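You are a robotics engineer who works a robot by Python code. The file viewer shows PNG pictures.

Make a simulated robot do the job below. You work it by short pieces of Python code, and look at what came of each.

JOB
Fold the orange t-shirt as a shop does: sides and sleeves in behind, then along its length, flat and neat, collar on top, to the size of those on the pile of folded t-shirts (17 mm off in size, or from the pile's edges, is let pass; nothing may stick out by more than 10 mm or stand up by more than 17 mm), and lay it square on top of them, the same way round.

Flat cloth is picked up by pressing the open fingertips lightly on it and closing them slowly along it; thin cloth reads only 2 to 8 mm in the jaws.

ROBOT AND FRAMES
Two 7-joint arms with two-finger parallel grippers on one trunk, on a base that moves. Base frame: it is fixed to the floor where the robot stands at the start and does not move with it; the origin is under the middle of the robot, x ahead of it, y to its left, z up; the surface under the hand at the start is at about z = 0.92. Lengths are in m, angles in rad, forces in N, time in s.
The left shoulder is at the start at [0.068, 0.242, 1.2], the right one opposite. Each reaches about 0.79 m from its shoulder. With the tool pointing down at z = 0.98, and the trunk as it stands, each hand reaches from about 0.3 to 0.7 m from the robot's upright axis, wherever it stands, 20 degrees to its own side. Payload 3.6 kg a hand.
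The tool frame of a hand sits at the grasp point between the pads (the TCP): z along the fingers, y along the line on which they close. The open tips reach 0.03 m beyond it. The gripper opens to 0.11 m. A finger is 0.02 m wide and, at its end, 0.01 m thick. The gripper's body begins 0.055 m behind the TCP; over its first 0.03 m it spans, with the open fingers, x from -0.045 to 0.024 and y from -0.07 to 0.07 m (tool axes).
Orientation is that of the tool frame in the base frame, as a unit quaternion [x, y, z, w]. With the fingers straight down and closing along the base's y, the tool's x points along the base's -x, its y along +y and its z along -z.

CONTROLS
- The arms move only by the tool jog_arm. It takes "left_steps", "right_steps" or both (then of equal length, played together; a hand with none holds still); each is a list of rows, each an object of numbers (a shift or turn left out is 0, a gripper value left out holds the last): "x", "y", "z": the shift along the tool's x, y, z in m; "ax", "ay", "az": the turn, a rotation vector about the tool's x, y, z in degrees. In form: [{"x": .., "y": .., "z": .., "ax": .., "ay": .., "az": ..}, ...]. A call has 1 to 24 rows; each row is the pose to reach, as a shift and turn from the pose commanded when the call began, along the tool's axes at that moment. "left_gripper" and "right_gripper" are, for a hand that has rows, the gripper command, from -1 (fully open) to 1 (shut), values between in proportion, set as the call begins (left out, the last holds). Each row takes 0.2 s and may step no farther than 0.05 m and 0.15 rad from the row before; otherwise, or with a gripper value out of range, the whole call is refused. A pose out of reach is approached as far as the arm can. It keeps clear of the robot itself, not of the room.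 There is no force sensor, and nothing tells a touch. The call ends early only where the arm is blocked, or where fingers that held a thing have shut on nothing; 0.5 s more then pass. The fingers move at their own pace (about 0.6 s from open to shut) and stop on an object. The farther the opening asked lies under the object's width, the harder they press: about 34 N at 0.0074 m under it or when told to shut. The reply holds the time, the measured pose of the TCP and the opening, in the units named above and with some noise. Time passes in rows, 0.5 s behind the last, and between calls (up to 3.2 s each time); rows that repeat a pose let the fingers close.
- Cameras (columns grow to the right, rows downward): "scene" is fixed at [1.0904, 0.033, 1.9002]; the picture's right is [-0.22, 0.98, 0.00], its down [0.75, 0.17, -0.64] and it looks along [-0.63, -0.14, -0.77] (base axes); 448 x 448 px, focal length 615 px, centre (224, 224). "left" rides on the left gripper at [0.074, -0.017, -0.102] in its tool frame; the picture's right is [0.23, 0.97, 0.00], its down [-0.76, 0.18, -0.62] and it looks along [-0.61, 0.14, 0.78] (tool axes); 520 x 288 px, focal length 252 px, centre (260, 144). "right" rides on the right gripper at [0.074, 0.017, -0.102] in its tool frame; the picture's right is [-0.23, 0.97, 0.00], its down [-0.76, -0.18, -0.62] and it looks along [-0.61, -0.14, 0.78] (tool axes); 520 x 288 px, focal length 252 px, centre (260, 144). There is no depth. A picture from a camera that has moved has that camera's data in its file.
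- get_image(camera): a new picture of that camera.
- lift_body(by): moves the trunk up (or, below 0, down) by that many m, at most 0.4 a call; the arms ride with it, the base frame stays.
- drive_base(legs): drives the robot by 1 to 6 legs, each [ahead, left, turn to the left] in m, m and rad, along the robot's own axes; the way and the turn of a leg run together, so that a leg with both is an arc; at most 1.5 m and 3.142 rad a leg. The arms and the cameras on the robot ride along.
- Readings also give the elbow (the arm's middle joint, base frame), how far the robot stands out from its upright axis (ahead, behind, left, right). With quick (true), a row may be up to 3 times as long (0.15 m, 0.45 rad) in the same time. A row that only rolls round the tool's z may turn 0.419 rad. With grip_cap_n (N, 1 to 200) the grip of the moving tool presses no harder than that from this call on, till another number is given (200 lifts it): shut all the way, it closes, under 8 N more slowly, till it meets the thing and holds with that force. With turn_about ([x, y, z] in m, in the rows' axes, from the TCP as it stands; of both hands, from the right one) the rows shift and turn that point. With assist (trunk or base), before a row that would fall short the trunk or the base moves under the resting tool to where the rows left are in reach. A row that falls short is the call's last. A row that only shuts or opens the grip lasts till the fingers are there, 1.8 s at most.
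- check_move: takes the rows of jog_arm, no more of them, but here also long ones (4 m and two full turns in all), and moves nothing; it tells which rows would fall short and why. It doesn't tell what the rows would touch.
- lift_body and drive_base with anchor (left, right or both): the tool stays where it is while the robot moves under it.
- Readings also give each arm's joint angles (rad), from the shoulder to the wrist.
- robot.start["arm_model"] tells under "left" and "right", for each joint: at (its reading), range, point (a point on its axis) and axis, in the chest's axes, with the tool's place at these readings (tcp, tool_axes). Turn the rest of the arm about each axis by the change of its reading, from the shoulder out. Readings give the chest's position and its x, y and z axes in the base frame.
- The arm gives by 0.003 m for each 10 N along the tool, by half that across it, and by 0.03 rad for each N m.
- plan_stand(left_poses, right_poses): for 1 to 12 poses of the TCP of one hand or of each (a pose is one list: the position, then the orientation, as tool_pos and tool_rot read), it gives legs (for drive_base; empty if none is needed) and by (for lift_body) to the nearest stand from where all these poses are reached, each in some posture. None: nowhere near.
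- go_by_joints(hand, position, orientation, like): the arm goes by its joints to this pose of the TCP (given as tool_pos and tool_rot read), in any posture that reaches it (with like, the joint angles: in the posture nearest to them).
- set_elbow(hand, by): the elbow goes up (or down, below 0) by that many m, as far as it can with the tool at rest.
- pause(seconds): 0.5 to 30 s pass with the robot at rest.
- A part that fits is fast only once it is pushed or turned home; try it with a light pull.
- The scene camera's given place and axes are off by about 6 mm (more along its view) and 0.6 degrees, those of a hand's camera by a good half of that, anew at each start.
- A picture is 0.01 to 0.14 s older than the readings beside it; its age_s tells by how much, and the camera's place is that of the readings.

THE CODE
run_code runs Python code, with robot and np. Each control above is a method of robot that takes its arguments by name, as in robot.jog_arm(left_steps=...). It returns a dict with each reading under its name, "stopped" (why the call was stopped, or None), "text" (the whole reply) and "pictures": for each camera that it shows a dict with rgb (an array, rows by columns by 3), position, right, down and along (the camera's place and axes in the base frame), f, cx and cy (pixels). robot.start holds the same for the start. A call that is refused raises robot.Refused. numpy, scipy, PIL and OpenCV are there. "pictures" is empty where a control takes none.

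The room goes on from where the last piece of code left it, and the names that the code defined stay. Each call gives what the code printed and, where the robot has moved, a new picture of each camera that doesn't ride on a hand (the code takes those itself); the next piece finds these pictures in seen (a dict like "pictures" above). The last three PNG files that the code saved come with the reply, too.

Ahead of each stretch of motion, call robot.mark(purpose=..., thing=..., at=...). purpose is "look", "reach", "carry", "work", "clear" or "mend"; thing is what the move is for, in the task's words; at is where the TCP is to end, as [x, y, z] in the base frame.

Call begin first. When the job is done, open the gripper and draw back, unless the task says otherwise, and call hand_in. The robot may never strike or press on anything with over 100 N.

Request:
begin()

```text
The code runs in /workdir/runs/start0.
time_s: 0.0
left_tool_pos: [0.3478, -0.0036, 1.2212]
left_tool_rot: [0.004, 1.0, 0.0, -0.002]
left_gripper_width: 0.11
left_joint angles: [2.379, 0.225, -1.599, 1.758, 2.859, -1.913, 2.133]
left_elbow: [0.311, 0.2828, 1.3929]
right_tool_pos: [0.3173, -0.2637, 1.2411]
right_tool_rot: [0.001, 1.0, -0.004, 0.002]
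right_gripper_width: 0.11
right_joint angles: [2.292, 1.059, -1.375, 2.14, -1.981, 2.608, -2.962]
right_elbow: [0.213, -0.4999, 1.3029]
trunk travel left (down, up): [-0.315, 0.448]
robot x, y, heading: [-0.0006, -0.0004, -0.0]
stands out: [0.41, 0.27, 0.34, 0.57]
chest position: [0.0487, -0.0001, 1.2023]
chest axes: [[0.9909, 0.0, -0.1343], [0.0, 1.0, 0.0001], [0.1343, -0.0001, 0.9909]]
at 0 s; pictures: scene
```

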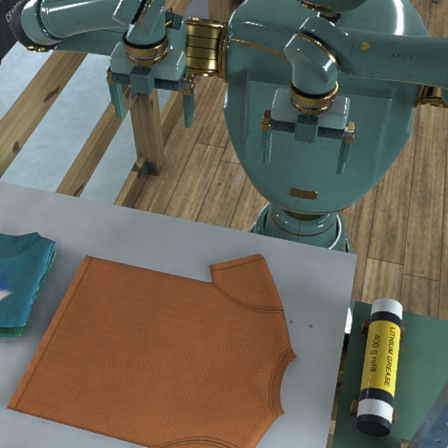

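```python
from PIL import Image
import cv2, json
print({k:v for k,v in robot.start.items() if k not in ('pictures','text')})
pics={}
for c in ['scene','left','right']:
    r=robot.get_image(camera=c)
    p=r['pictures'][c]; pics[c]=p
    print(c,{k:v for k,v in p.items() if k!='rgb'})
    im=Image.fromarray(p['rgb']); im=im.resize((im.width*2,im.height*2),Image.LANCZOS); im.save(c+'.png')
```

```text
{'stopped': None, 'time_s': 0.0, 'left_tool_pos': [0.3478, -0.0036, 1.2212], 'left_tool_rot': [0.004, 1.0, 0.0, -0.002], 'left_gripper_width': 0.11, 'left_joint angles': [2.379, 0.225, -1.599, 1.758, 2.859, -1.913, 2.133], 'left_elbow': [0.311, 0.2828, 1.3929], 'right_tool_pos': [0.3173, -0.2637, 1.2411], 'right_tool_rot': [0.001, 1.0, -0.004, 0.002], 'right_gripper_width': 0.11, 'right_joint angles': [2.292, 1.059, -1.375, 2.14, -1.981, 2.608, -2.962], 'right_elbow': [0.213, -0.4999, 1.3029], 'trunk travel left (down, up)': [-0.315, 0.448], 'robot x, y, heading': [-0.0006, -0.0004, -0.0], 'stands out': [0.41, 0.27, 0.34, 0.57], 'chest position': [0.0487, -0.0001, 1.2023], 'chest axes': [[0.9909, 0.0, -0.1343], [0.0, 1.0, 0.0001], [0.1343, -0.0001, 0.9909]], 'arm_model': {'left': {'at': [2.37888, 0.22585, -1.59959, 1.75807, 2.85833, -1.91375, 2.13332], 'range': [[-1.15192, 2.96706], [-0.40143, 2.56563], [-2.56563, 2.56563], [0.03491, 2.51327], [-2.86234, 2.86234], [-2.86234, 2.86234], [-3.00197, 3.00197]], 'point': [[0.0194, 0.1738, 0.0002], [0.0194, 0.2419, 0.0002], [0.0824, 0.2628, 0.0661], [0.2345, 0.2833, 0.2242], [0.2591, 0.1924, 0.246], [0.2683, -0.0032, 0.2476], [0.2755, -0.0032, 0.1931]], 'axis': [[0.0, -1.0, 0.0001], [-0.7232, 0.0001, 0.6906], [-0.6731, -0.2239, -0.7049], [0.7185, 0.0279, -0.695], [-0.0469, 0.9989, -0.0084], [-0.7888, 0.4671, 0.3996], [-0.1318, 0.0002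, 0.9913]], 'slides': [False, False, False, False, False, False, False], 'tcp': [0.2933, -0.0032, 0.0593], 'tool_axes': [[-0.9912, 0.0072, -0.1318], [0.0071, 1.0, 0.0008], [0.1318, -0.0002, -0.9913]]}, 'right': {'at': [2.29127, 1.05872, -1.37532, 2.1396, -1.9806, 2.60787, -2.96165], 'range': [[-1.15192, 2.96706], [-0.40143, 2.56563], [-2.56563, 2.56563], [0.03491, 2.51327], [-2.86234, 2.86234], [-2.86234, 2.86234], [-3.00197, 3.00197]], 'point': [[0.0194, -0.1735, 0.0002], [0.0194, -0.2415, 0.0002], [0.0539, -0.3231, 0.0305], [0.1492, -0.4995, 0.1219], [0.188, -0.4328, 0.1801], [0.234, -0.2615, 0.2632], [0.2416, -0.262, 0.2087]], 'axis': [[0.0, -1.0, 0.0001], [0.6601, -0.0001, -0.7512], [0.368, -0.8717, 0.3236], [-0.7747, -0.095, 0.6251], [0.235, 0.8745, 0.4242], [-0.0813, 0.8479, -0.5239], [0.138, -0.0088, -0.9904]], 'slides': [False, False, False, False, False, False, False], 'tcp': [0.2603, -0.2632, 0.075], 'tool_axes': [[-0.9904, 0.0025, -0.1381], [0.0036, 1.0, -0.0084], [0.138, -0.0088, -0.9904]]}}}
scene {'position': array([1.0904, 0.033 , 1.9002]), 'right': array([-0.2169,  0.9762,  0.    ]), 'down': array([ 0.7483,  0.1663, -0.6422]), 'along': array([-0.6269, -0.1393, -0.7666]), 'f': 615.4, 'cx': 224.0, 'cy': 224.0, 'age_s': 0.042}
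left {'position': array([ 0.2733, -0.0206,  1.3243]), 'right': array([-2.198e-01,  9.756e-01, -9.000e-04]), 'down': array([0.7644, 0.1728, 0.6212]), 'along': array([ 0.6061,  0.1358, -0.7837]), 'f': 252.1, 'cx': 260.0, 'cy': 144.0, 'age_s': 0.022}
right {'position': array([ 0.243 , -0.2452,  1.3423]), 'right': array([ 0.2302,  0.9732, -0.0089]), 'down': array([ 0.7587, -0.1738,  0.6279]), 'along': array([ 0.6094, -0.1513, -0.7782]), 'f': 252.1, 'cx': 260.0, 'cy': 144.0, 'age_s': 0.024}
at 0 s; pictures: scene.png, left.png, right.png
```

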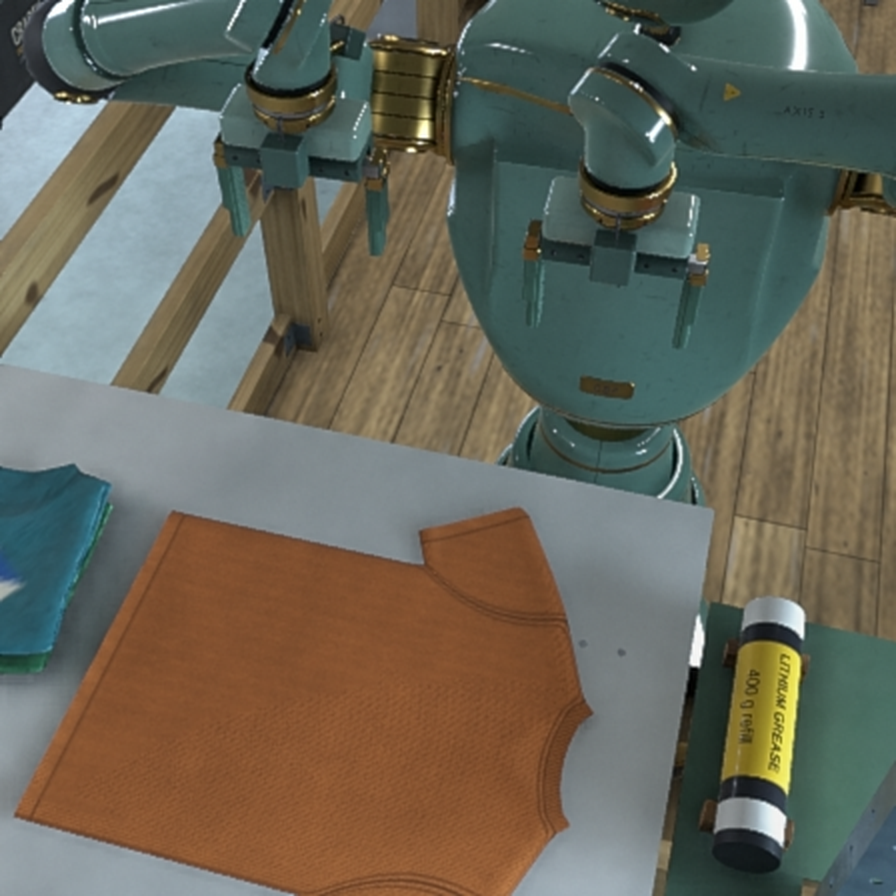

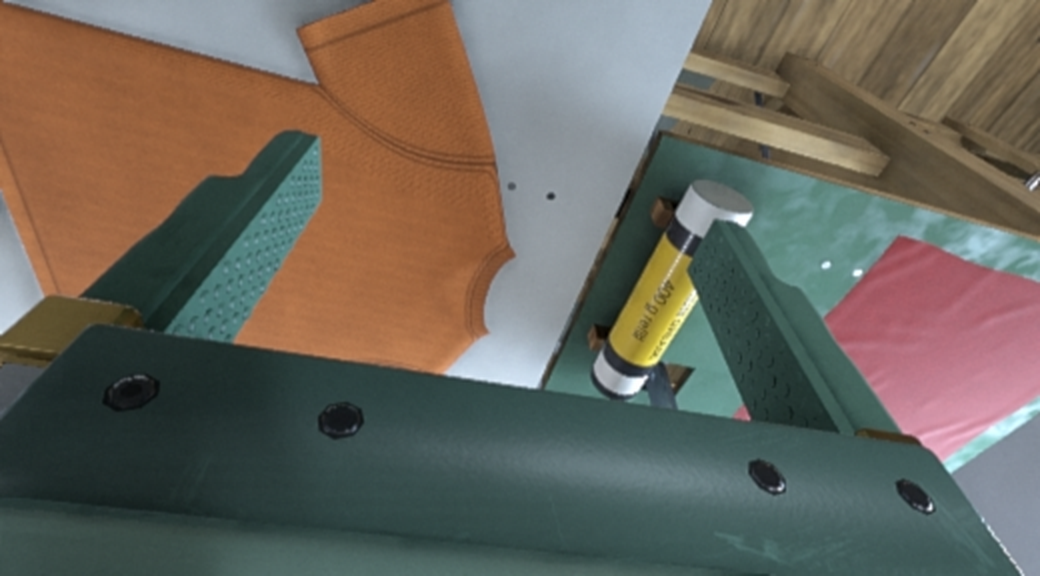

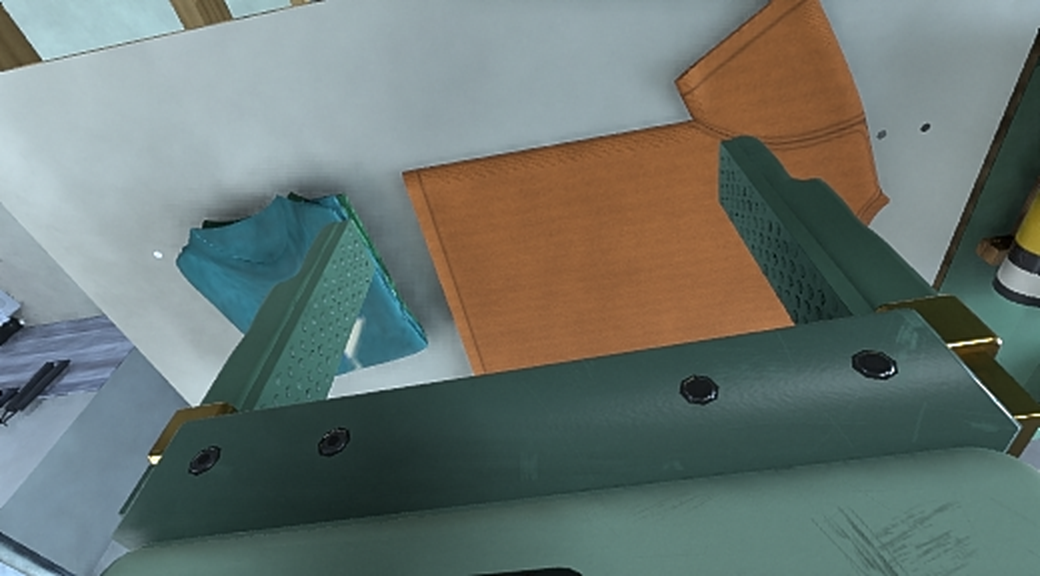

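```python
from PIL import ImageDraw
from scipy.spatial.transform import Rotation as Rot
def ray(p,u,v):
    d=np.array(p['along'])+np.array(p['right'])*(u-p['cx'])/p['f']+np.array(p['down'])*(v-p['cy'])/p['f']
    return np.array(p['position']),d
def bp(p,u,v,z=0.92):
    o,d=ray(p,u,v); return o+d*(z-o[2])/d[2]
def proj(p,P):
    P=np.array(P,float)-np.array(p['position'])
    w=P@np.array(p['along'])
    return np.stack([p['cx']+p['f']*(P@np.array(p['right']))/w,p['cy']+p['f']*(P@np.array(p['down']))/w],-1)
def tri(l):
    A=np.zeros((3,3));b=np.zeros(3)
    for p,u,v in l:
        o,d=ray(p,u,v); d=d/np.linalg.norm(d); M=np.eye(3)-np.outer(d,d);A+=M;b+=M@o
    X=np.linalg.solve(A,b)
    return X,[np.round(proj(p,X)-[u,v],1) for p,u,v in l]
def ortho(p,z=0.92,xr=(0.25,1.05),yr=(-0.85,0.25),res=0.001,grid=0.05,name=None):
    # up = +x, left = +y
    xs=np.arange(xr[1],xr[0],-res); ys=np.arange(yr[1],yr[0],-res)
    X,Y=np.meshgrid(xs,ys,indexing='ij')
    P=np.stack([X,Y,np.full_like(X,z)],-1)
    uv=proj(p,P)
    w=(P-np.array(p['position']))@np.array(p['along'])
    uv[w<0.01]=-100
    im=cv2.remap(np.ascontiguousarray(p['rgb']),(uv[...,0]-0.5).astype('f4'),(uv[...,1]-0.5).astype('f4'),cv2.INTER_CUBIC)
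    I=Image.fromarray(im)
    if grid:
        d=ImageDraw.Draw(I,'RGBA')
        for x in np.arange(np.ceil(xr[0]/grid)*grid,xr[1],grid):
            r=(xr[1]-x)/res; d.line([(0,r),(I.width,r)],fill=(255,255,255,70)); d.text((2,r-11),'%.2f'%x,fill=(255,255,0,255))
        for y in np.arange(np.ceil(yr[0]/grid)*grid,yr[1],grid):
            c=(yr[1]-y)/res; d.line([(c,0),(c,I.height)],fill=(255,255,255,70)); d.text((c+2,2),'%.2f'%y,fill=(255,255,0,255))
    if name: I.save(name)
    return I
for c in pics: ortho(pics[c],name='o_'+c+'.png')
P0=dict(pics)
```

```text
at 0 s; pictures: o_scene.png, o_left.png, o_right.png
```

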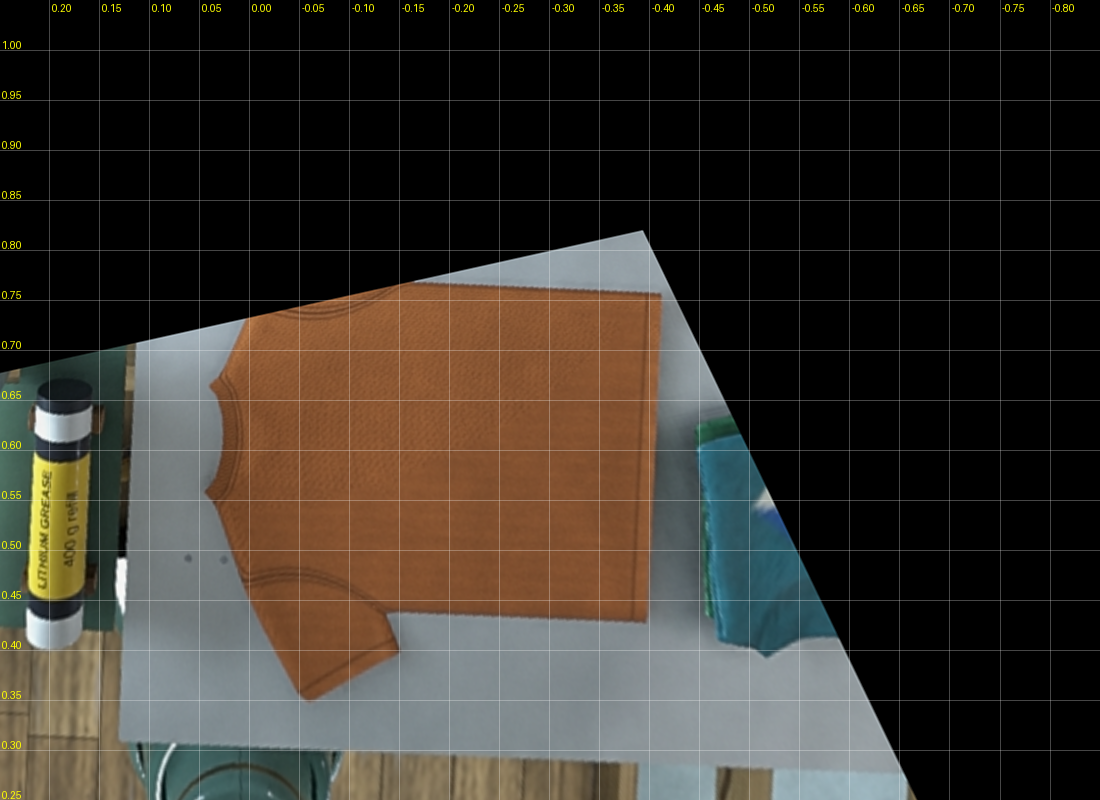

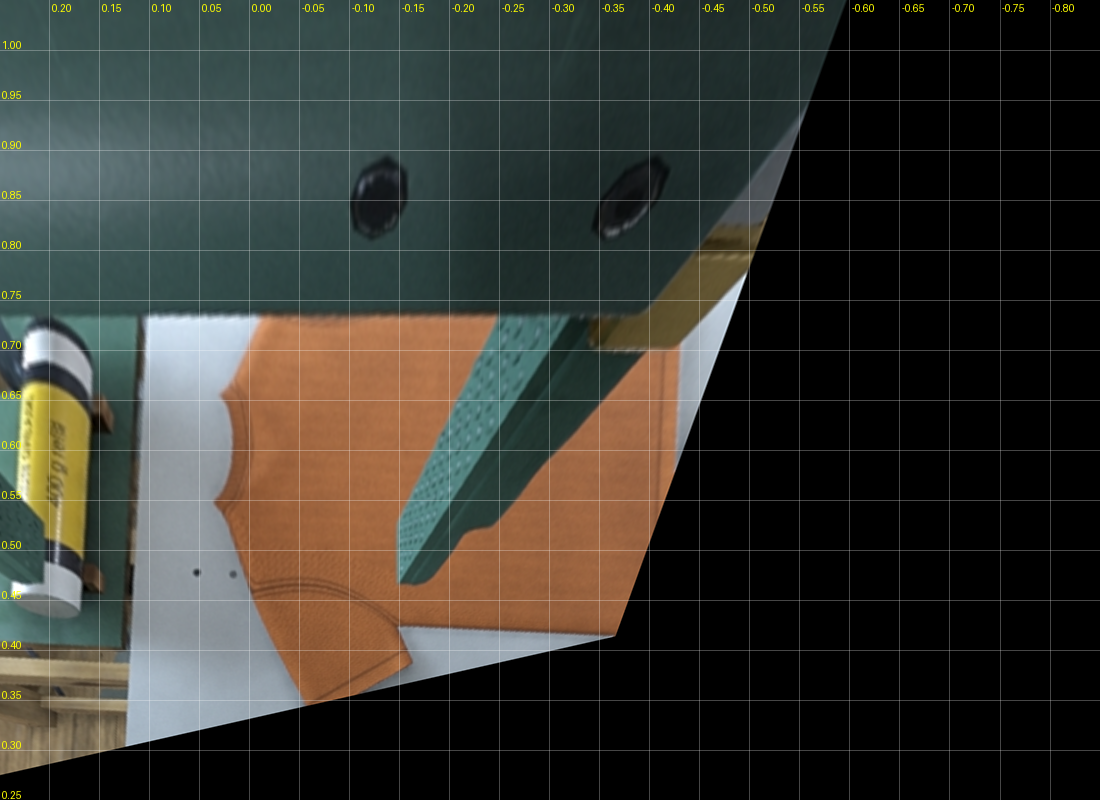

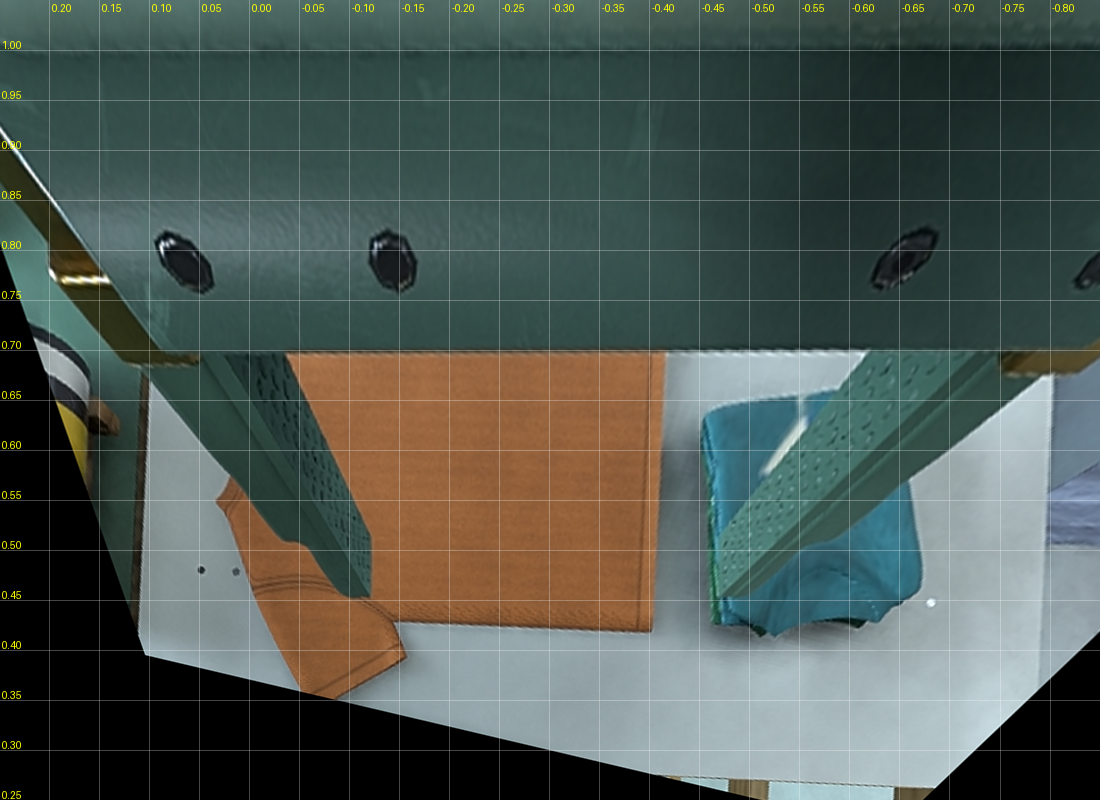

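```python
def crop(p,u0,v0,u1,v1,s=6,name=None,step=10):
    I=Image.fromarray(p['rgb'][v0:v1,u0:u1]).resize(((u1-u0)*s,(v1-v0)*s),Image.BICUBIC)
    d=ImageDraw.Draw(I,'RGBA')
    for u in range((u0//step+1)*step,u1,step):
        d.line([((u-u0)*s,0),((u-u0)*s,I.height)],fill=(255,255,255,45)); d.text(((u-u0)*s+2,2),str(u),fill=(255,255,0,255))
    for v in range((v0//step+1)*step,v1,step):
        d.line([(0,(v-v0)*s),(I.width,(v-v0)*s)],fill=(255,255,255,45)); d.text((2,(v-v0)*s+2),str(v),fill=(255,255,0,255))
    if name: I.save(name)
    return I
def avgpic(c,n=6):
    ps=[robot.get_image(camera=c)['pictures'][c] for i in range(n)]
    p=dict(ps[0]); p['rgb']=np.mean([q['rgb'].astype(float) for q in ps],0).round().astype('uint8')
    for k in ['position','right','down','along']: p[k]=np.mean([q[k] for q in ps],0)
    return p
P0={c:avgpic(c) for c in ['scene','left','right']}
crop(P0['right'],70,70,250,210,6,'a.png')
crop(P0['scene'],0,215,110,350,8,'b.png')
crop(P0['scene'],190,240,370,448,5,'c.png')
```

```text
at 0 s; pictures: a.png, b.png, c.png
```

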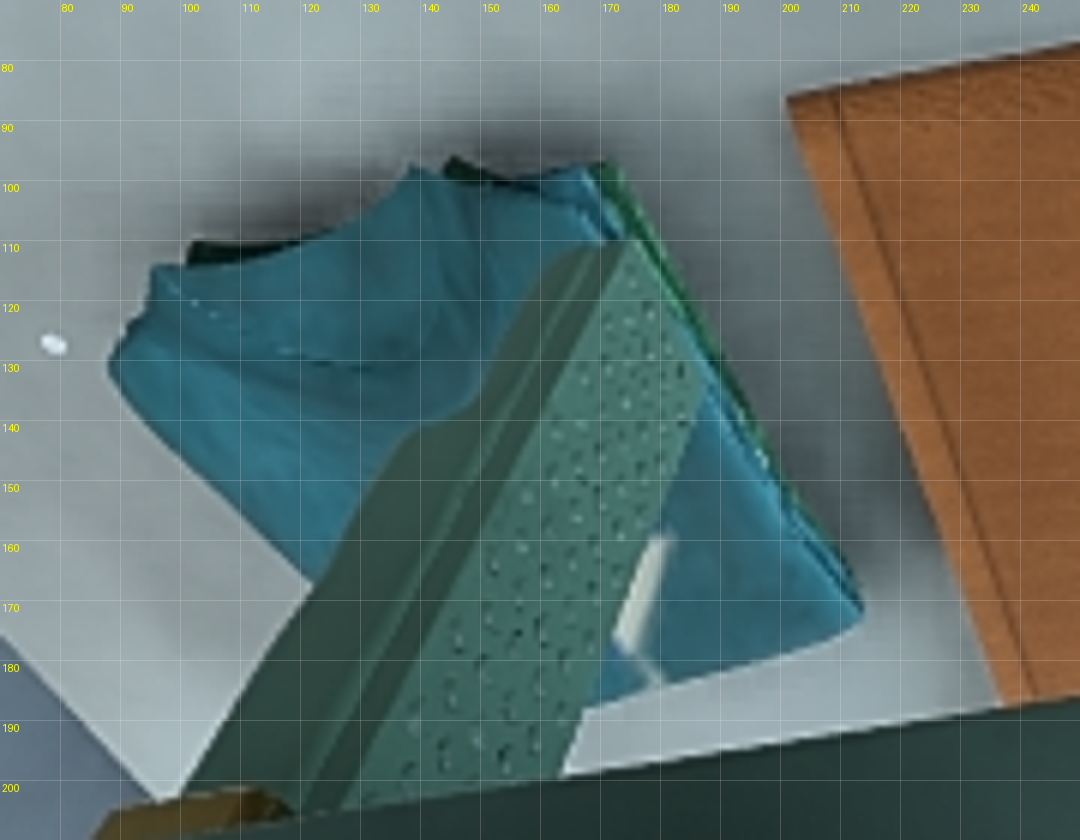

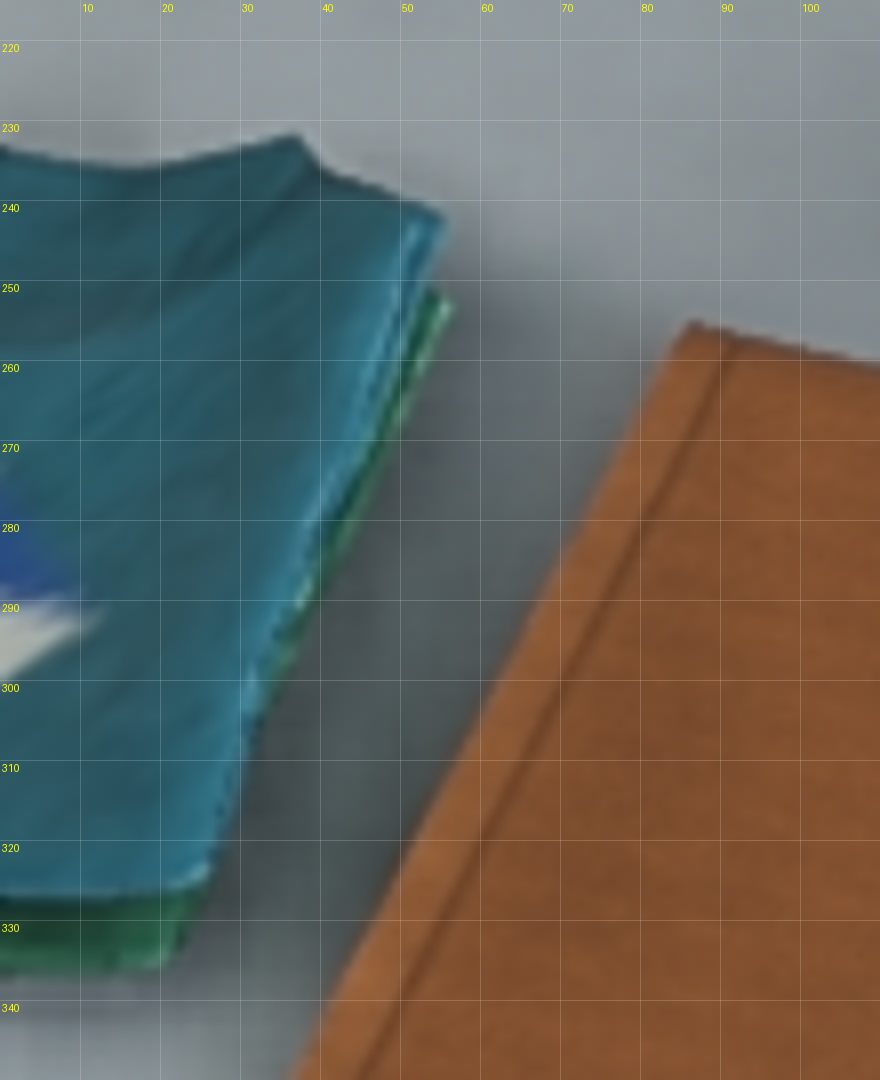

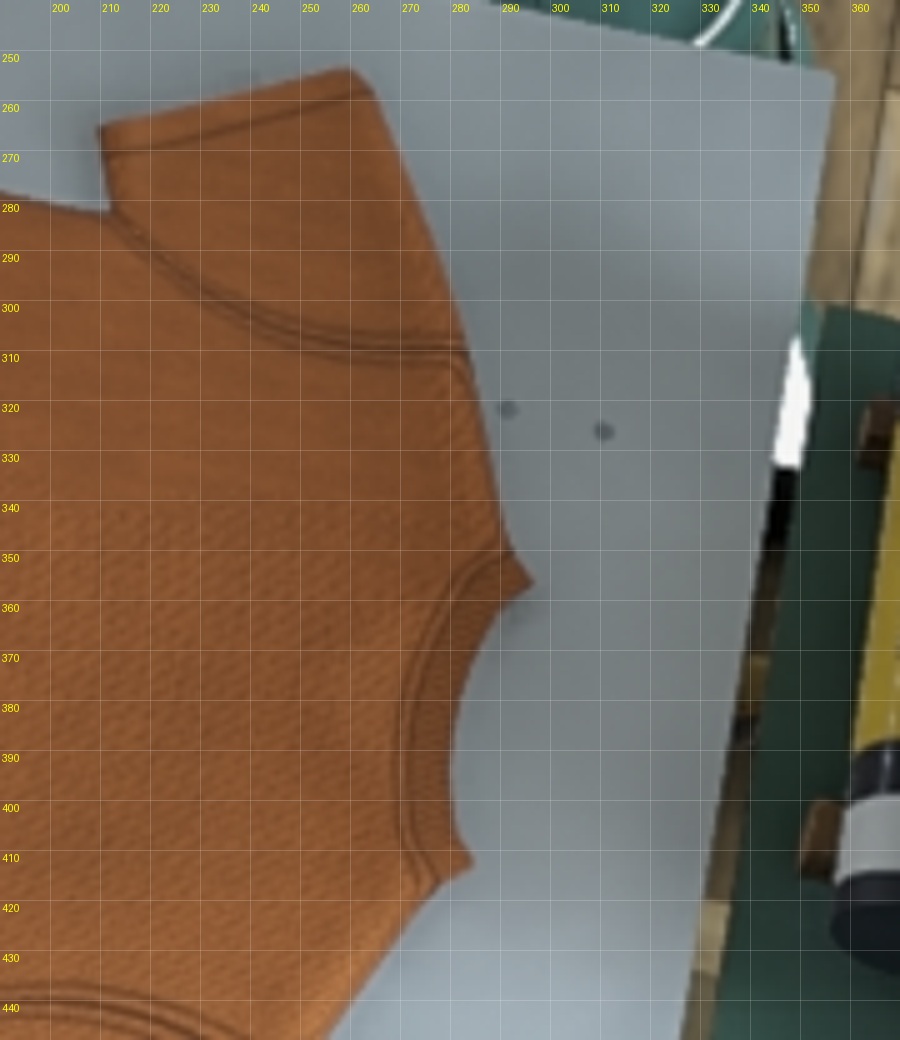

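```python
crop(P0['left'],130,0,310,190,6,'a.png')
crop(P0['right'],320,0,500,130,6,'b.png')
crop(P0['scene'],0,380,200,448,6,'c.png')
```

```text
at 0 s; pictures: a.png, b.png, c.png
```

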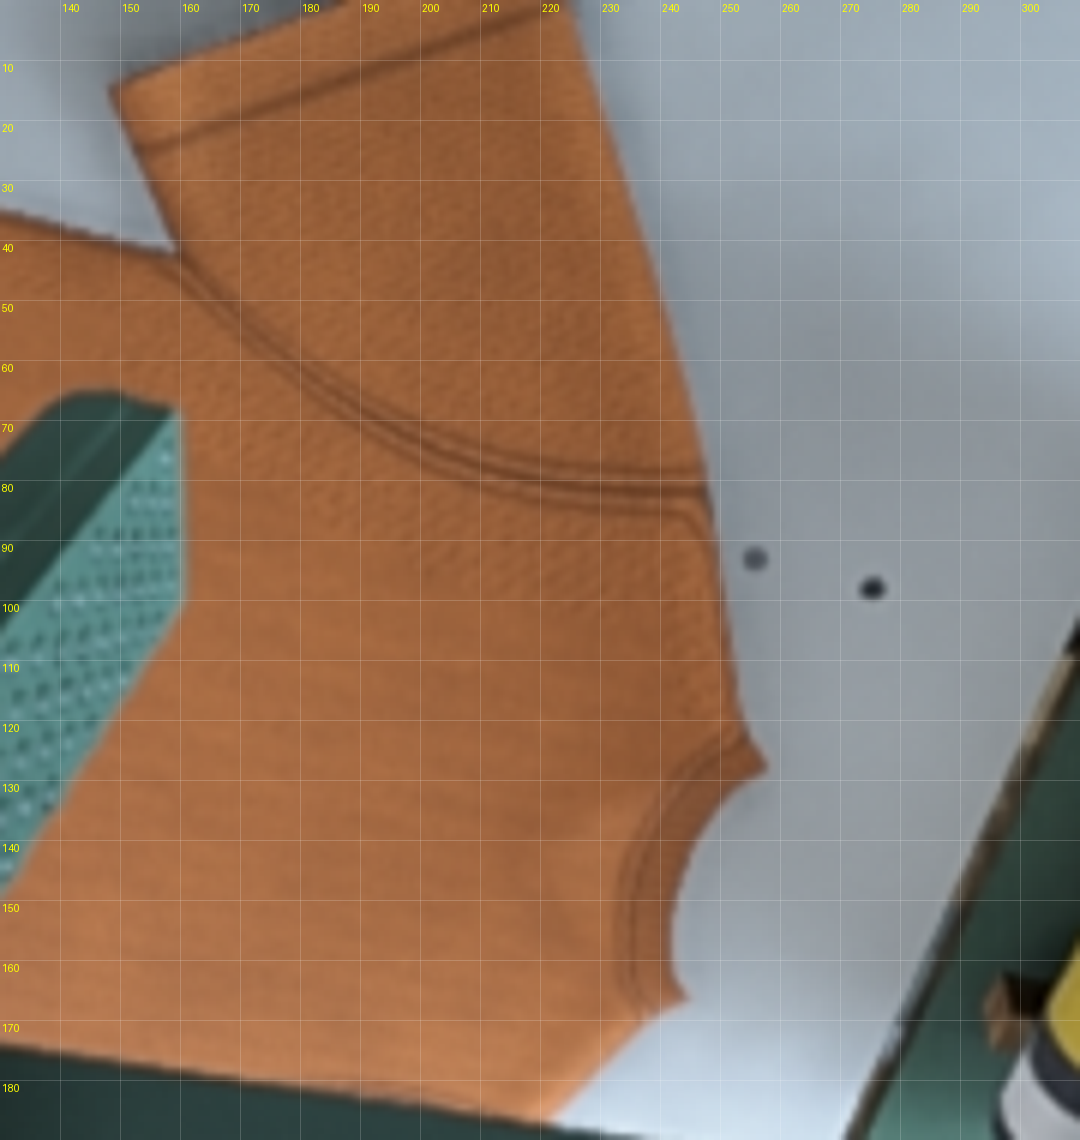

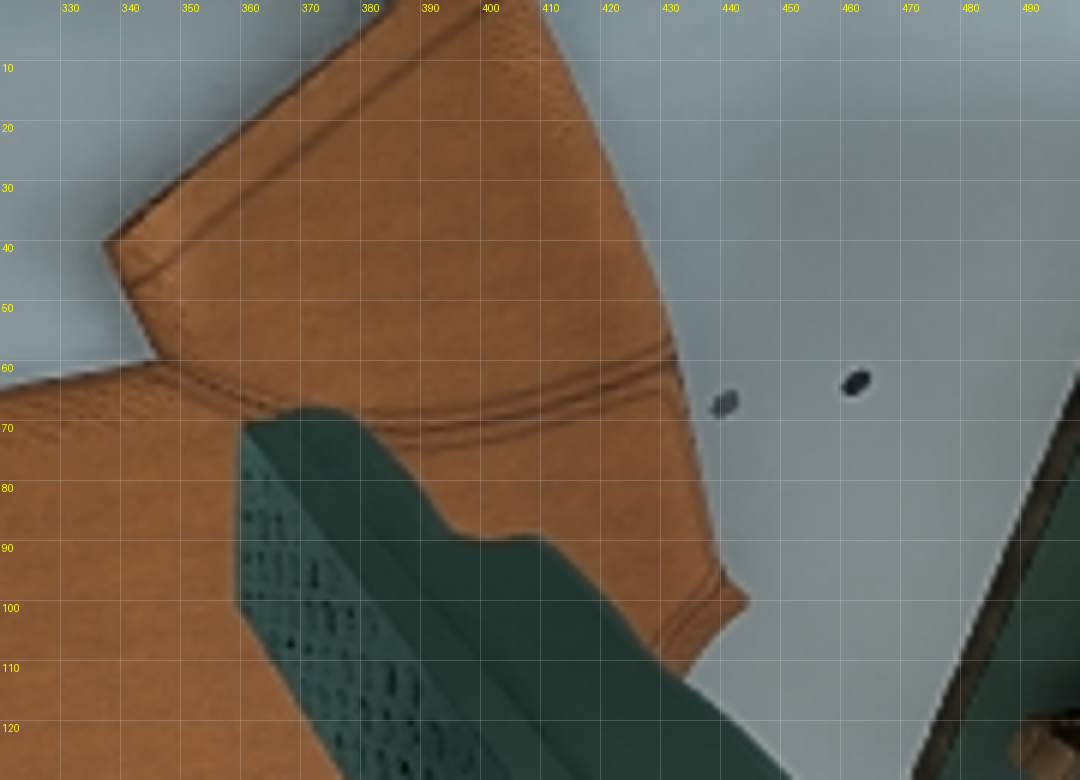

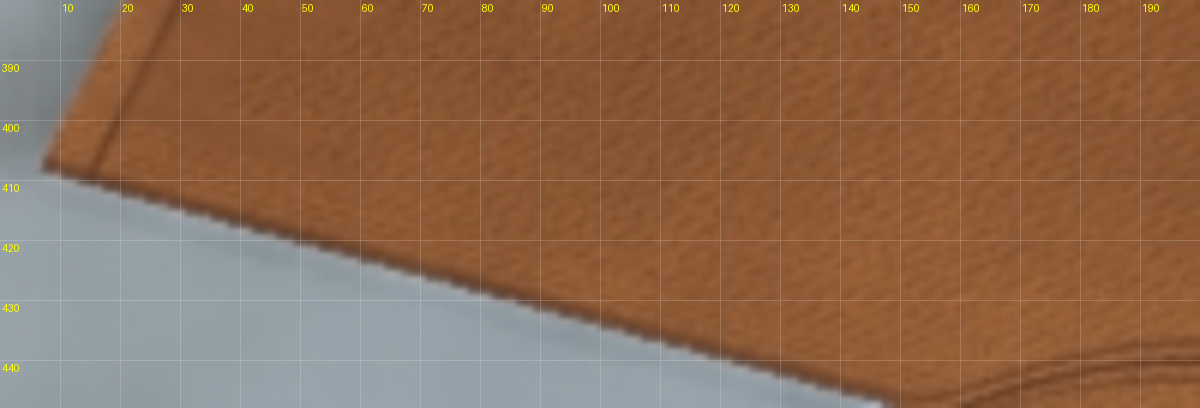

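```python
from scipy.optimize import least_squares
obs={
'd1':[('scene',291.4,321.8),('left',255.8,93.1),('right',440.8,67.2)],
'd2':[('scene',310.7,326.2),('left',275.4,98.1),('right',462.7,63.7)],
'colN':[('scene',296.8,356.4),('left',258,127.8),('right',445.2,100.3)],
'colF':[('scene',284.8,412.5),('left',245,166.3)],
'hemN':[('scene',86.3,255.2),('right',201,86.2)],
'slvLo':[('scene',209.3,265.3),('left',147.8,14.7),('right',337,40.5)],
'pit':[('scene',211.8,282.2),('left',159.3,42.3),('right',346.3,59.8)],
'sh':[('scene',283.6,310.2),('left',248,82),('right',432.8,59)],
'pcol':[('scene',37,231.8),('right',138.5,97.3)],
'psh':[('scene',55.5,241.8),('right',167.5,97.5)],
'gsh':[('scene',56.7,252.8),('right',172.3,97)],
'pstar':[('scene',13,292),('right',180.5,158.5)],
}
for k,l in obs.items():
    X,e=tri([(P0[c],u,v) for c,u,v in l]); print(k,X.round(4),e)
def adj(p,x):
    q=dict(p); R=Rot.from_rotvec(x[3:6]).as_matrix()
    q['position']=np.array(p['position'])+x[:3]
    for k in ['right','down','along']: q[k]=R@np.array(p[k])
    return q
keys=list(obs)
X0=np.array([tri([(P0[c],u,v) for c,u,v in obs[k]])[0] for k in keys])
cams=['scene','left','right']
def res(x):
    C={c:adj(P0[c],x[6*i:6*i+6]) for i,c in enumerate(cams)}
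    X=x[18:].reshape(-1,3); r=[]
    for k,Xi in zip(keys,X):
        for c,u,v in obs[k]: r+=list((proj(C[c],Xi)-[u,v])/0.5)
    r+=list(x[0:3]/0.006)+list(x[3:6]/0.008)
    for i in (1,2): r+=list(x[6*i:6*i+3]/0.003)+list(x[6*i+3:6*i+6]/0.005)
    z=X[:,2]
    r+=[(z[0]-z[1])/0.0005]+[(z[i]-z[0]-0.004)/0.002 for i in (2,3,4,5,6,7)]
    return np.array(r)
s=least_squares(res,np.r_[np.zeros(18),X0.ravel()])
print(s.cost,s.x[:18].reshape(3,6).round(4))
for k,Xi in zip(keys,s.x[18:].reshape(-1,3)): print(k,Xi.round(4))
cov=np.linalg.inv(s.jac.T@s.jac); print(np.sqrt(np.diag(cov))[18:21])
xs_adj=s.x[:18].reshape(3,6).copy()
```

```text
d1 [0.4834 0.022  0.9075] [array([-2.3, -0.1]), array([1.9, 1. ]), array([ 0.3, -0.9])]
d2 [0.4854 0.0586 0.9073] [array([-2.1,  0.2]), array([1.4, 0.9]), array([ 0.8, -1.1])]
colN [0.5541 0.0418 0.9113] [array([-2.5,  0. ]), array([1.7, 0.6]), array([ 0.5, -0.5])]
colF [0.6612 0.0366 0.9125] [array([-2.8, -0.3]), array([2.1, 0.3])]
hemN [ 0.4213 -0.4017  0.9113] [array([-1.1, -0.4]), array([ 1.1, -0.5])]
slvLo [ 0.3921 -0.1571  0.9155] [array([-2.5, -1.8]), array([5. , 3.4]), array([-0.8, -1.2])]
pit [ 0.4293 -0.1428  0.9131] [array([-2.3, -1.6]), array([4.2, 2.6]), array([-0.9, -0.9])]
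sh [0.4635 0.004  0.9106] [array([-2.3, -0.2]), array([2.1, 0.9]), array([ 0.3, -0.7])]
pcol [ 0.4048 -0.5084  0.9389] [array([-1.2, -0.7]), array([ 1.5, -0.5])]
psh [ 0.4189 -0.462   0.9348] [array([-0.4, -0.2]), array([ 0.5, -0.2])]
gsh [ 0.4291 -0.4621  0.913 ] [array([-1.3, -0.6]), array([ 1.4, -0.6])]
pstar [ 0.5532 -0.4915  0.9453] [array([-2.1, -1.1]), array([ 1.9, -0.9])]
13.225902232842106 [[-0.004  -0.0032  0.0014 -0.0045  0.0014 -0.0045]
 [ 0.0033  0.0026 -0.0048  0.0032 -0.0021  0.002 ]
 [-0.0023 -0.0018  0.0045  0.0041  0.0014  0.0027]]
d1 [0.4804 0.0213 0.9148]
d2 [0.4823 0.0573 0.9147]
colN [0.5503 0.0408 0.9182]
colF [0.6568 0.0355 0.9181]
hemN [ 0.4173 -0.402   0.9195]
slvLo [ 0.3906 -0.156   0.9207]
pit [ 0.4273 -0.1416  0.9189]
sh [0.4607 0.0035 0.918 ]
pcol [ 0.4009 -0.5078  0.9473]
psh [ 0.415  -0.4616  0.9432]
gsh [ 0.425  -0.4619  0.9215]
pstar [ 0.5484 -0.4912  0.9529]
[0.00273205 0.00272301 0.00406891]
at 0 s; pictures: none, as the robot has not moved
```

```python
C0={c:adj(P0[c],xs_adj[i]) for i,c in enumerate(cams)}
S=C0['scene']
for n,(u,v) in dict(hemN=(86.3,255.2),hemF=(7,407.3),pitF=(150,446.5),pitN=(211.8,282.2),slvLo=(209.3,265.3),slvHi=(261,253),shN=(283.6,310.2),colN=(296.8,356.4),colF=(284.8,412.5),neck=(280.5,384),nkN=(292,349.5),nkF=(278,416.5)).items():
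    print(n,bp(S,u,v,0.919).round(4))
for n,(u,v) in dict(t1=(357,255),t2=(0,182),t3=(326,448)).items(): print(n,bp(S,u,v,0.915).round(4))
ortho(C0['right'],z=0.945,xr=(0.35,0.7),yr=(-0.75,-0.38),res=0.0004,grid=0.02,name='a.png')
ortho(C0['scene'],z=0.945,xr=(0.35,0.7),yr=(-0.75,-0.38),res=0.0004,grid=0.02,name='b.png')
AM=robot.start['arm_model']
def fk_chest(side,q,full=False):
    m=AM[side]; T=np.eye(4); pts=[];axs=[]
    for i in range(7):
        a=np.array(m['axis'][i]);a=a/np.linalg.norm(a);p=np.array(m['point'][i])
        pts.append(T[:3,:3]@p+T[:3,3]); axs.append(T[:3,:3]@a)
        R=Rot.from_rotvec(a*(q[i]-m['at'][i])).as_matrix()
        E=np.eye(4);E[:3,:3]=R;E[:3,3]=p-R@p
        T=T@E
    P=T[:3,:3]@np.array(m['tcp'])+T[:3,3]; R=T[:3,:3]@np.array(m['tool_axes']).T
    return (P,R,np.array(pts),np.array(axs)) if full else (P,R)
st=robot.start
CH=(np.array(st['chest position']),np.array(st['chest axes']).T)
for sd in ['left','right']:
    P,R,pts,axs=fk_chest(sd,st[sd+'_joint angles'],True); print(CH[0]+CH[1]@P, Rot.from_matrix(CH[1]@R).as_quat()); print((CH[0]+pts@CH[1].T).round(3))
print(dir(robot))
```

```text
hemN [ 0.4167 -0.4024  0.919 ]
hemF [ 0.7462 -0.4194  0.919 ]
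pitF [ 0.7588 -0.1668  0.919 ]
pitN [ 0.4278 -0.1417  0.919 ]
slvLo [ 0.3894 -0.1557  0.919 ]
slvHi [ 0.3379 -0.0612  0.919 ]
shN [0.4613 0.0035 0.919 ]
colN [0.5509 0.0408 0.919 ]
colF [0.6573 0.0355 0.919 ]
neck [0.6087 0.0207 0.919 ]
nkN [0.5392 0.0305 0.919 ]
nkF [0.6665 0.0256 0.919 ]
t1 [0.2995 0.1278 0.915 ]
t2 [ 0.2607 -0.6646  0.915 ]
t3 [0.7002 0.109  0.915 ]
[ 0.34686089 -0.00370857  1.22173336] [ 4.04586357e-03  9.99990415e-01 -3.11527029e-04 -1.64433110e-03]
[[ 0.068  0.174  1.2  ]
 [ 0.068  0.242  1.2  ]
 [ 0.139  0.263  1.257]
 [ 0.311  0.283  1.393]
 [ 0.338  0.192  1.411]
 [ 0.348 -0.004  1.412]
 [ 0.347 -0.004  1.357]]
[ 0.31663749 -0.26336852  1.24181735] [ 0.00110544  0.99998644 -0.00441349  0.00253386]
[[ 0.068 -0.174  1.2  ]
 [ 0.068 -0.242  1.2  ]
 [ 0.106 -0.323  1.225]
 [ 0.213 -0.5    1.303]
 [ 0.259 -0.433  1.356]
 [ 0.316 -0.262  1.432]
 [ 0.316 -0.262  1.377]]
['Refused', '__class__', '__delattr__', '__dict__', '__dir__', '__doc__', '__eq__', '__firstlineno__', '__format__', '__ge__', '__getattr__', '__getattribute__', '__getstate__', '__gt__', '__hash__', '__init__', '__init_subclass__', '__le__', '__lt__', '__module__', '__ne__', '__new__', '__reduce__', '__reduce_ex__', '__repr__', '__setattr__', '__sizeof__', '__static_attributes__', '__str__', '__subclasshook__', '__weakref__', '_answer', '_n', 'start']
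at 0 s; pictures: a.png, b.png
```

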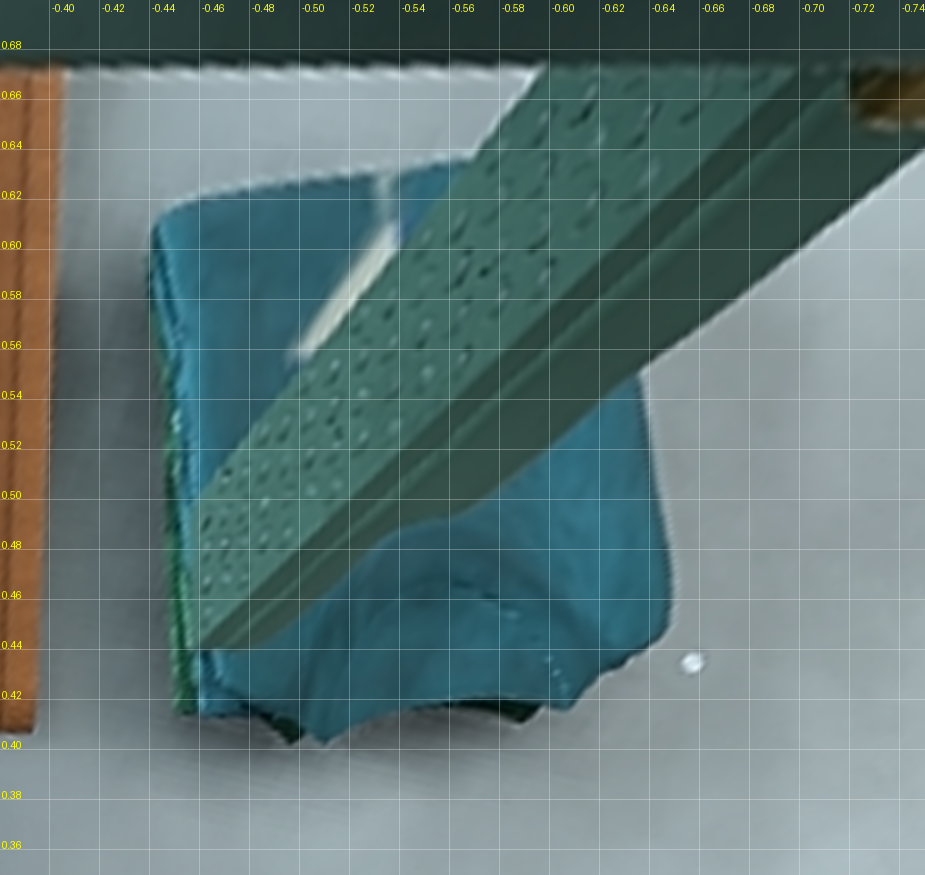

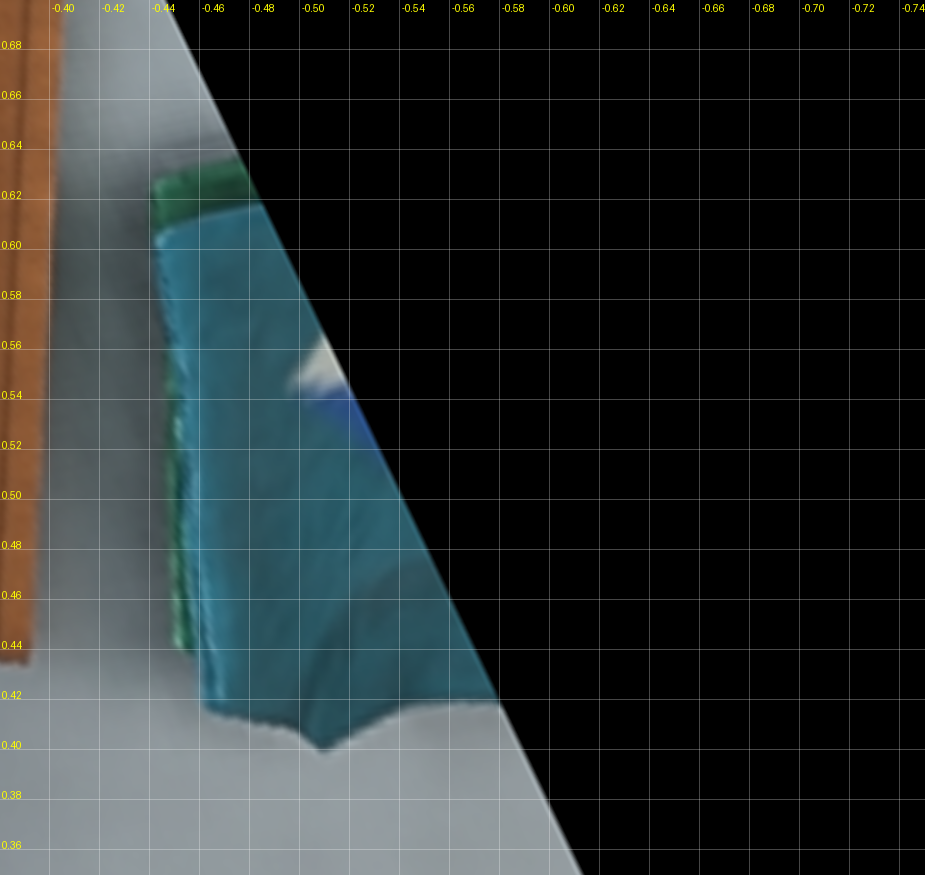

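```python
def Rdown(yaw,tx=0,ty=0):
    # yaw (deg) about base z from the default; tx,ty: tilt about tool x,y (deg)
    R0=np.array([[-1,0,0],[0,1,0],[0,0,-1.]])
    return Rot.from_euler('z',yaw,degrees=True).as_matrix()@R0@Rot.from_rotvec(np.radians([tx,ty,0])).as_matrix()
def pose(p,R): return list(map(float,p))+list(map(float,Rot.from_matrix(R).as_quat()))
for nm,L,Rr in [('far',[pose([0.82,-0.09,0.945],Rdown(-90))],[pose([0.735,-0.39,0.945],Rdown(90))]),
   ('far2',[pose([0.78,-0.09,0.945],Rdown(-90))],[pose([0.735,-0.39,0.945],Rdown(90))]),
   ('near',[pose([0.38,-0.09,0.945],Rdown(-90))],[pose([0.43,-0.39,0.945],Rdown(90))]),
   ('both',[pose([0.38,-0.09,0.945],Rdown(-90)),pose([0.82,-0.09,0.945],Rdown(-90))],[pose([0.43,-0.39,0.945],Rdown(90)),pose([0.735,-0.39,0.945],Rdown(90))])]:
    r=robot.plan_stand(left_poses=L,right_poses=Rr); print(nm,r)
r=robot.check_move(left_steps=[dict(x=-0.45,y=0.1,z=0.27,az=90)]);print(r)
r=robot.check_move(left_steps=[dict(x=-0.38,y=0.24,z=0.27,az=90)]);print(r)
r=robot.check_move(left_steps=[dict(x=-0.33,y=0.24,z=0.27,az=90)]);print(r)
```

```text
far {'stopped': None, 'text': 'legs: None\nby: None', 'legs': None, 'by': None, 'pictures': {}}
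far2 {'stopped': None, 'text': 'legs: None\nby: None', 'legs': None, 'by': None, 'pictures': {}}
near {'stopped': None, 'text': 'legs: []\nby: 0.0', 'legs': [], 'by': 0.0, 'pictures': {}}
both {'stopped': None, 'text': 'legs: None\nby: None', 'legs': None, 'by': None, 'pictures': {}}
{'stopped': None, 'text': 'left hand would fall short: row 1 (row 1: the arm is stretched; short by 0.183 m and 0.541 rad; no clear posture reaches the last pose from here; it does with the base 0.2 m ahead and 0.0 to the left; with assist the robot looks for a place from which the rows are in reach)', 'left hand would fall short': 'row 1 (row 1: the arm is stretched; short by 0.183 m and 0.541 rad; no clear posture reaches the last pose from here; it does with the base 0.2 m ahead and 0.0 to the left; with assist the robot looks for a place from which the rows are in reach)', 'pictures': {}}
{'stopped': None, 'text': 'left hand would fall short: row 1 (row 1: the arm is stretched; short by 0.081 m and 0.244 rad; the last pose is in reach with the trunk moved by -0.2 m; with assist the robot looks for a place from which the rows are in reach)', 'left hand would fall short': 'row 1 (row 1: the arm is stretched; short by 0.081 m and 0.244 rad; the last pose is in reach with the trunk moved by -0.2 m; with assist the robot looks for a place from which the rows are in reach)', 'pictures': {}}
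{'stopped': None, 'text': 'left hand would fall short: row 1 (row 1: the arm is stretched; short by 0.014 m and 0.052 rad; the last pose is in reach with the trunk moved by -0.05 m; with assist the robot looks for a place from which the rows are in reach)', 'left hand would fall short': 'row 1 (row 1: the arm is stretched; short by 0.014 m and 0.052 rad; the last pose is in reach with the trunk moved by -0.05 m; with assist the robot looks for a place from which the rows are in reach)', 'pictures': {}}
at 0 s; pictures: scene
```

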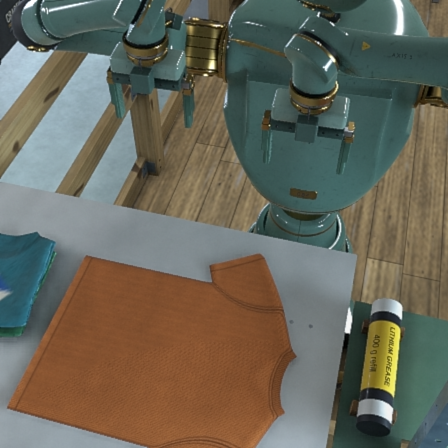

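```python
for x in [0.68,0.70,0.72,0.74,0.76,0.78,0.80,0.82,0.85]:
    r=robot.plan_stand(left_poses=[pose([x,-0.09,0.945],Rdown(-90))]); print('L',x,r['legs'],r['by'])
for x in [0.68,0.70,0.72,0.74,0.76,0.78,0.80]:
    r=robot.plan_stand(left_poses=[pose([x,0.24,0.945],Rdown(-90))]); print('L.24',x,r['legs'],r['by'])
for x in [0.68,0.70,0.72,0.74,0.76]:
    r=robot.plan_stand(right_poses=[pose([x,-0.39,0.945],Rdown(90))]); print('R',x,r['legs'],r['by'])
for x in [0.68,0.70,0.72,0.74,0.76,0.78]:
    r=robot.plan_stand(left_poses=[pose([x,-0.09,0.945],Rdown(-90))],right_poses=[pose([min(x,0.73),-0.39,0.945],Rdown(90))]); print('LR',x,r['legs'],r['by'])
crop(P0['scene'],200,130,420,290,5,'a.png')
```

```text
L 0.68 [[0.075, -0.075, 0.0], [0.0, 0.0, -0.524]] 0.0
L 0.7 [[0.075, -0.15, 0.0], [0.0, 0.0, -0.524]] 0.0
L 0.72 [[0.075, -0.15, 0.0], [0.0, 0.0, -0.524]] 0.0
L 0.74 [[0.15, -0.15, 0.0], [0.0, 0.0, -0.524]] 0.1
L 0.76 [[0.075, 0.0, 0.0], [0.0, 0.0, -1.047]] 0.0
L 0.78 [[0.075, -0.075, 0.0], [0.0, 0.0, -1.047]] 0.0
L 0.8 [[0.075, -0.075, 0.0], [0.0, 0.0, -1.047]] 0.0
L 0.82 [[0.15, -0.075, 0.0], [0.0, 0.0, -1.047]] 0.1
L 0.85 [[0.15, 0.0, 0.0], [0.0, 0.0, -1.571]] 0.0
L.24 0.68 [[0.075, 0.0, 0.0], [0.0, 0.0, -0.262]] 0.0
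L.24 0.7 [[0.075, 0.0, 0.0], [0.0, 0.0, -0.524]] 0.0
L.24 0.72 [[0.075, 0.0, 0.0], [0.0, 0.0, -0.524]] 0.0
L.24 0.74 [[0.075, 0.075, 0.0], [0.0, 0.0, -0.524]] 0.0
L.24 0.76 [[0.15, 0.075, 0.0], [0.0, 0.0, -0.524]] 0.1
L.24 0.78 [[0.15, 0.225, 0.0], [0.0, 0.0, -0.524]] 0.0
L.24 0.8 [[0.075, 0.075, 0.0], [0.0, 0.0, -1.047]] -0.1
R 0.68 [[0.075, -0.15, 0.0], [0.0, 0.0, 0.262]] 0.0
R 0.7 [[0.075, -0.075, 0.0], [0.0, 0.0, 0.524]] 0.0
R 0.72 [[0.075, -0.15, 0.0], [0.0, 0.0, 0.524]] 0.0
R 0.74 [[0.15, -0.075, 0.0], [0.0, 0.0, 0.524]] 0.1
R 0.76 [[0.15, -0.15, 0.0], [0.0, 0.0, 0.524]] 0.1
LR 0.68 [[0.15, -0.225, 0.0]] 0.1
LR 0.7 [[0.15, -0.225, 0.0]] 0.1
LR 0.72 [[0.15, -0.225, 0.0]] 0.1
LR 0.74 None None
LR 0.76 None None
LR 0.78 None None
at 0 s; pictures: scene, a.png
```

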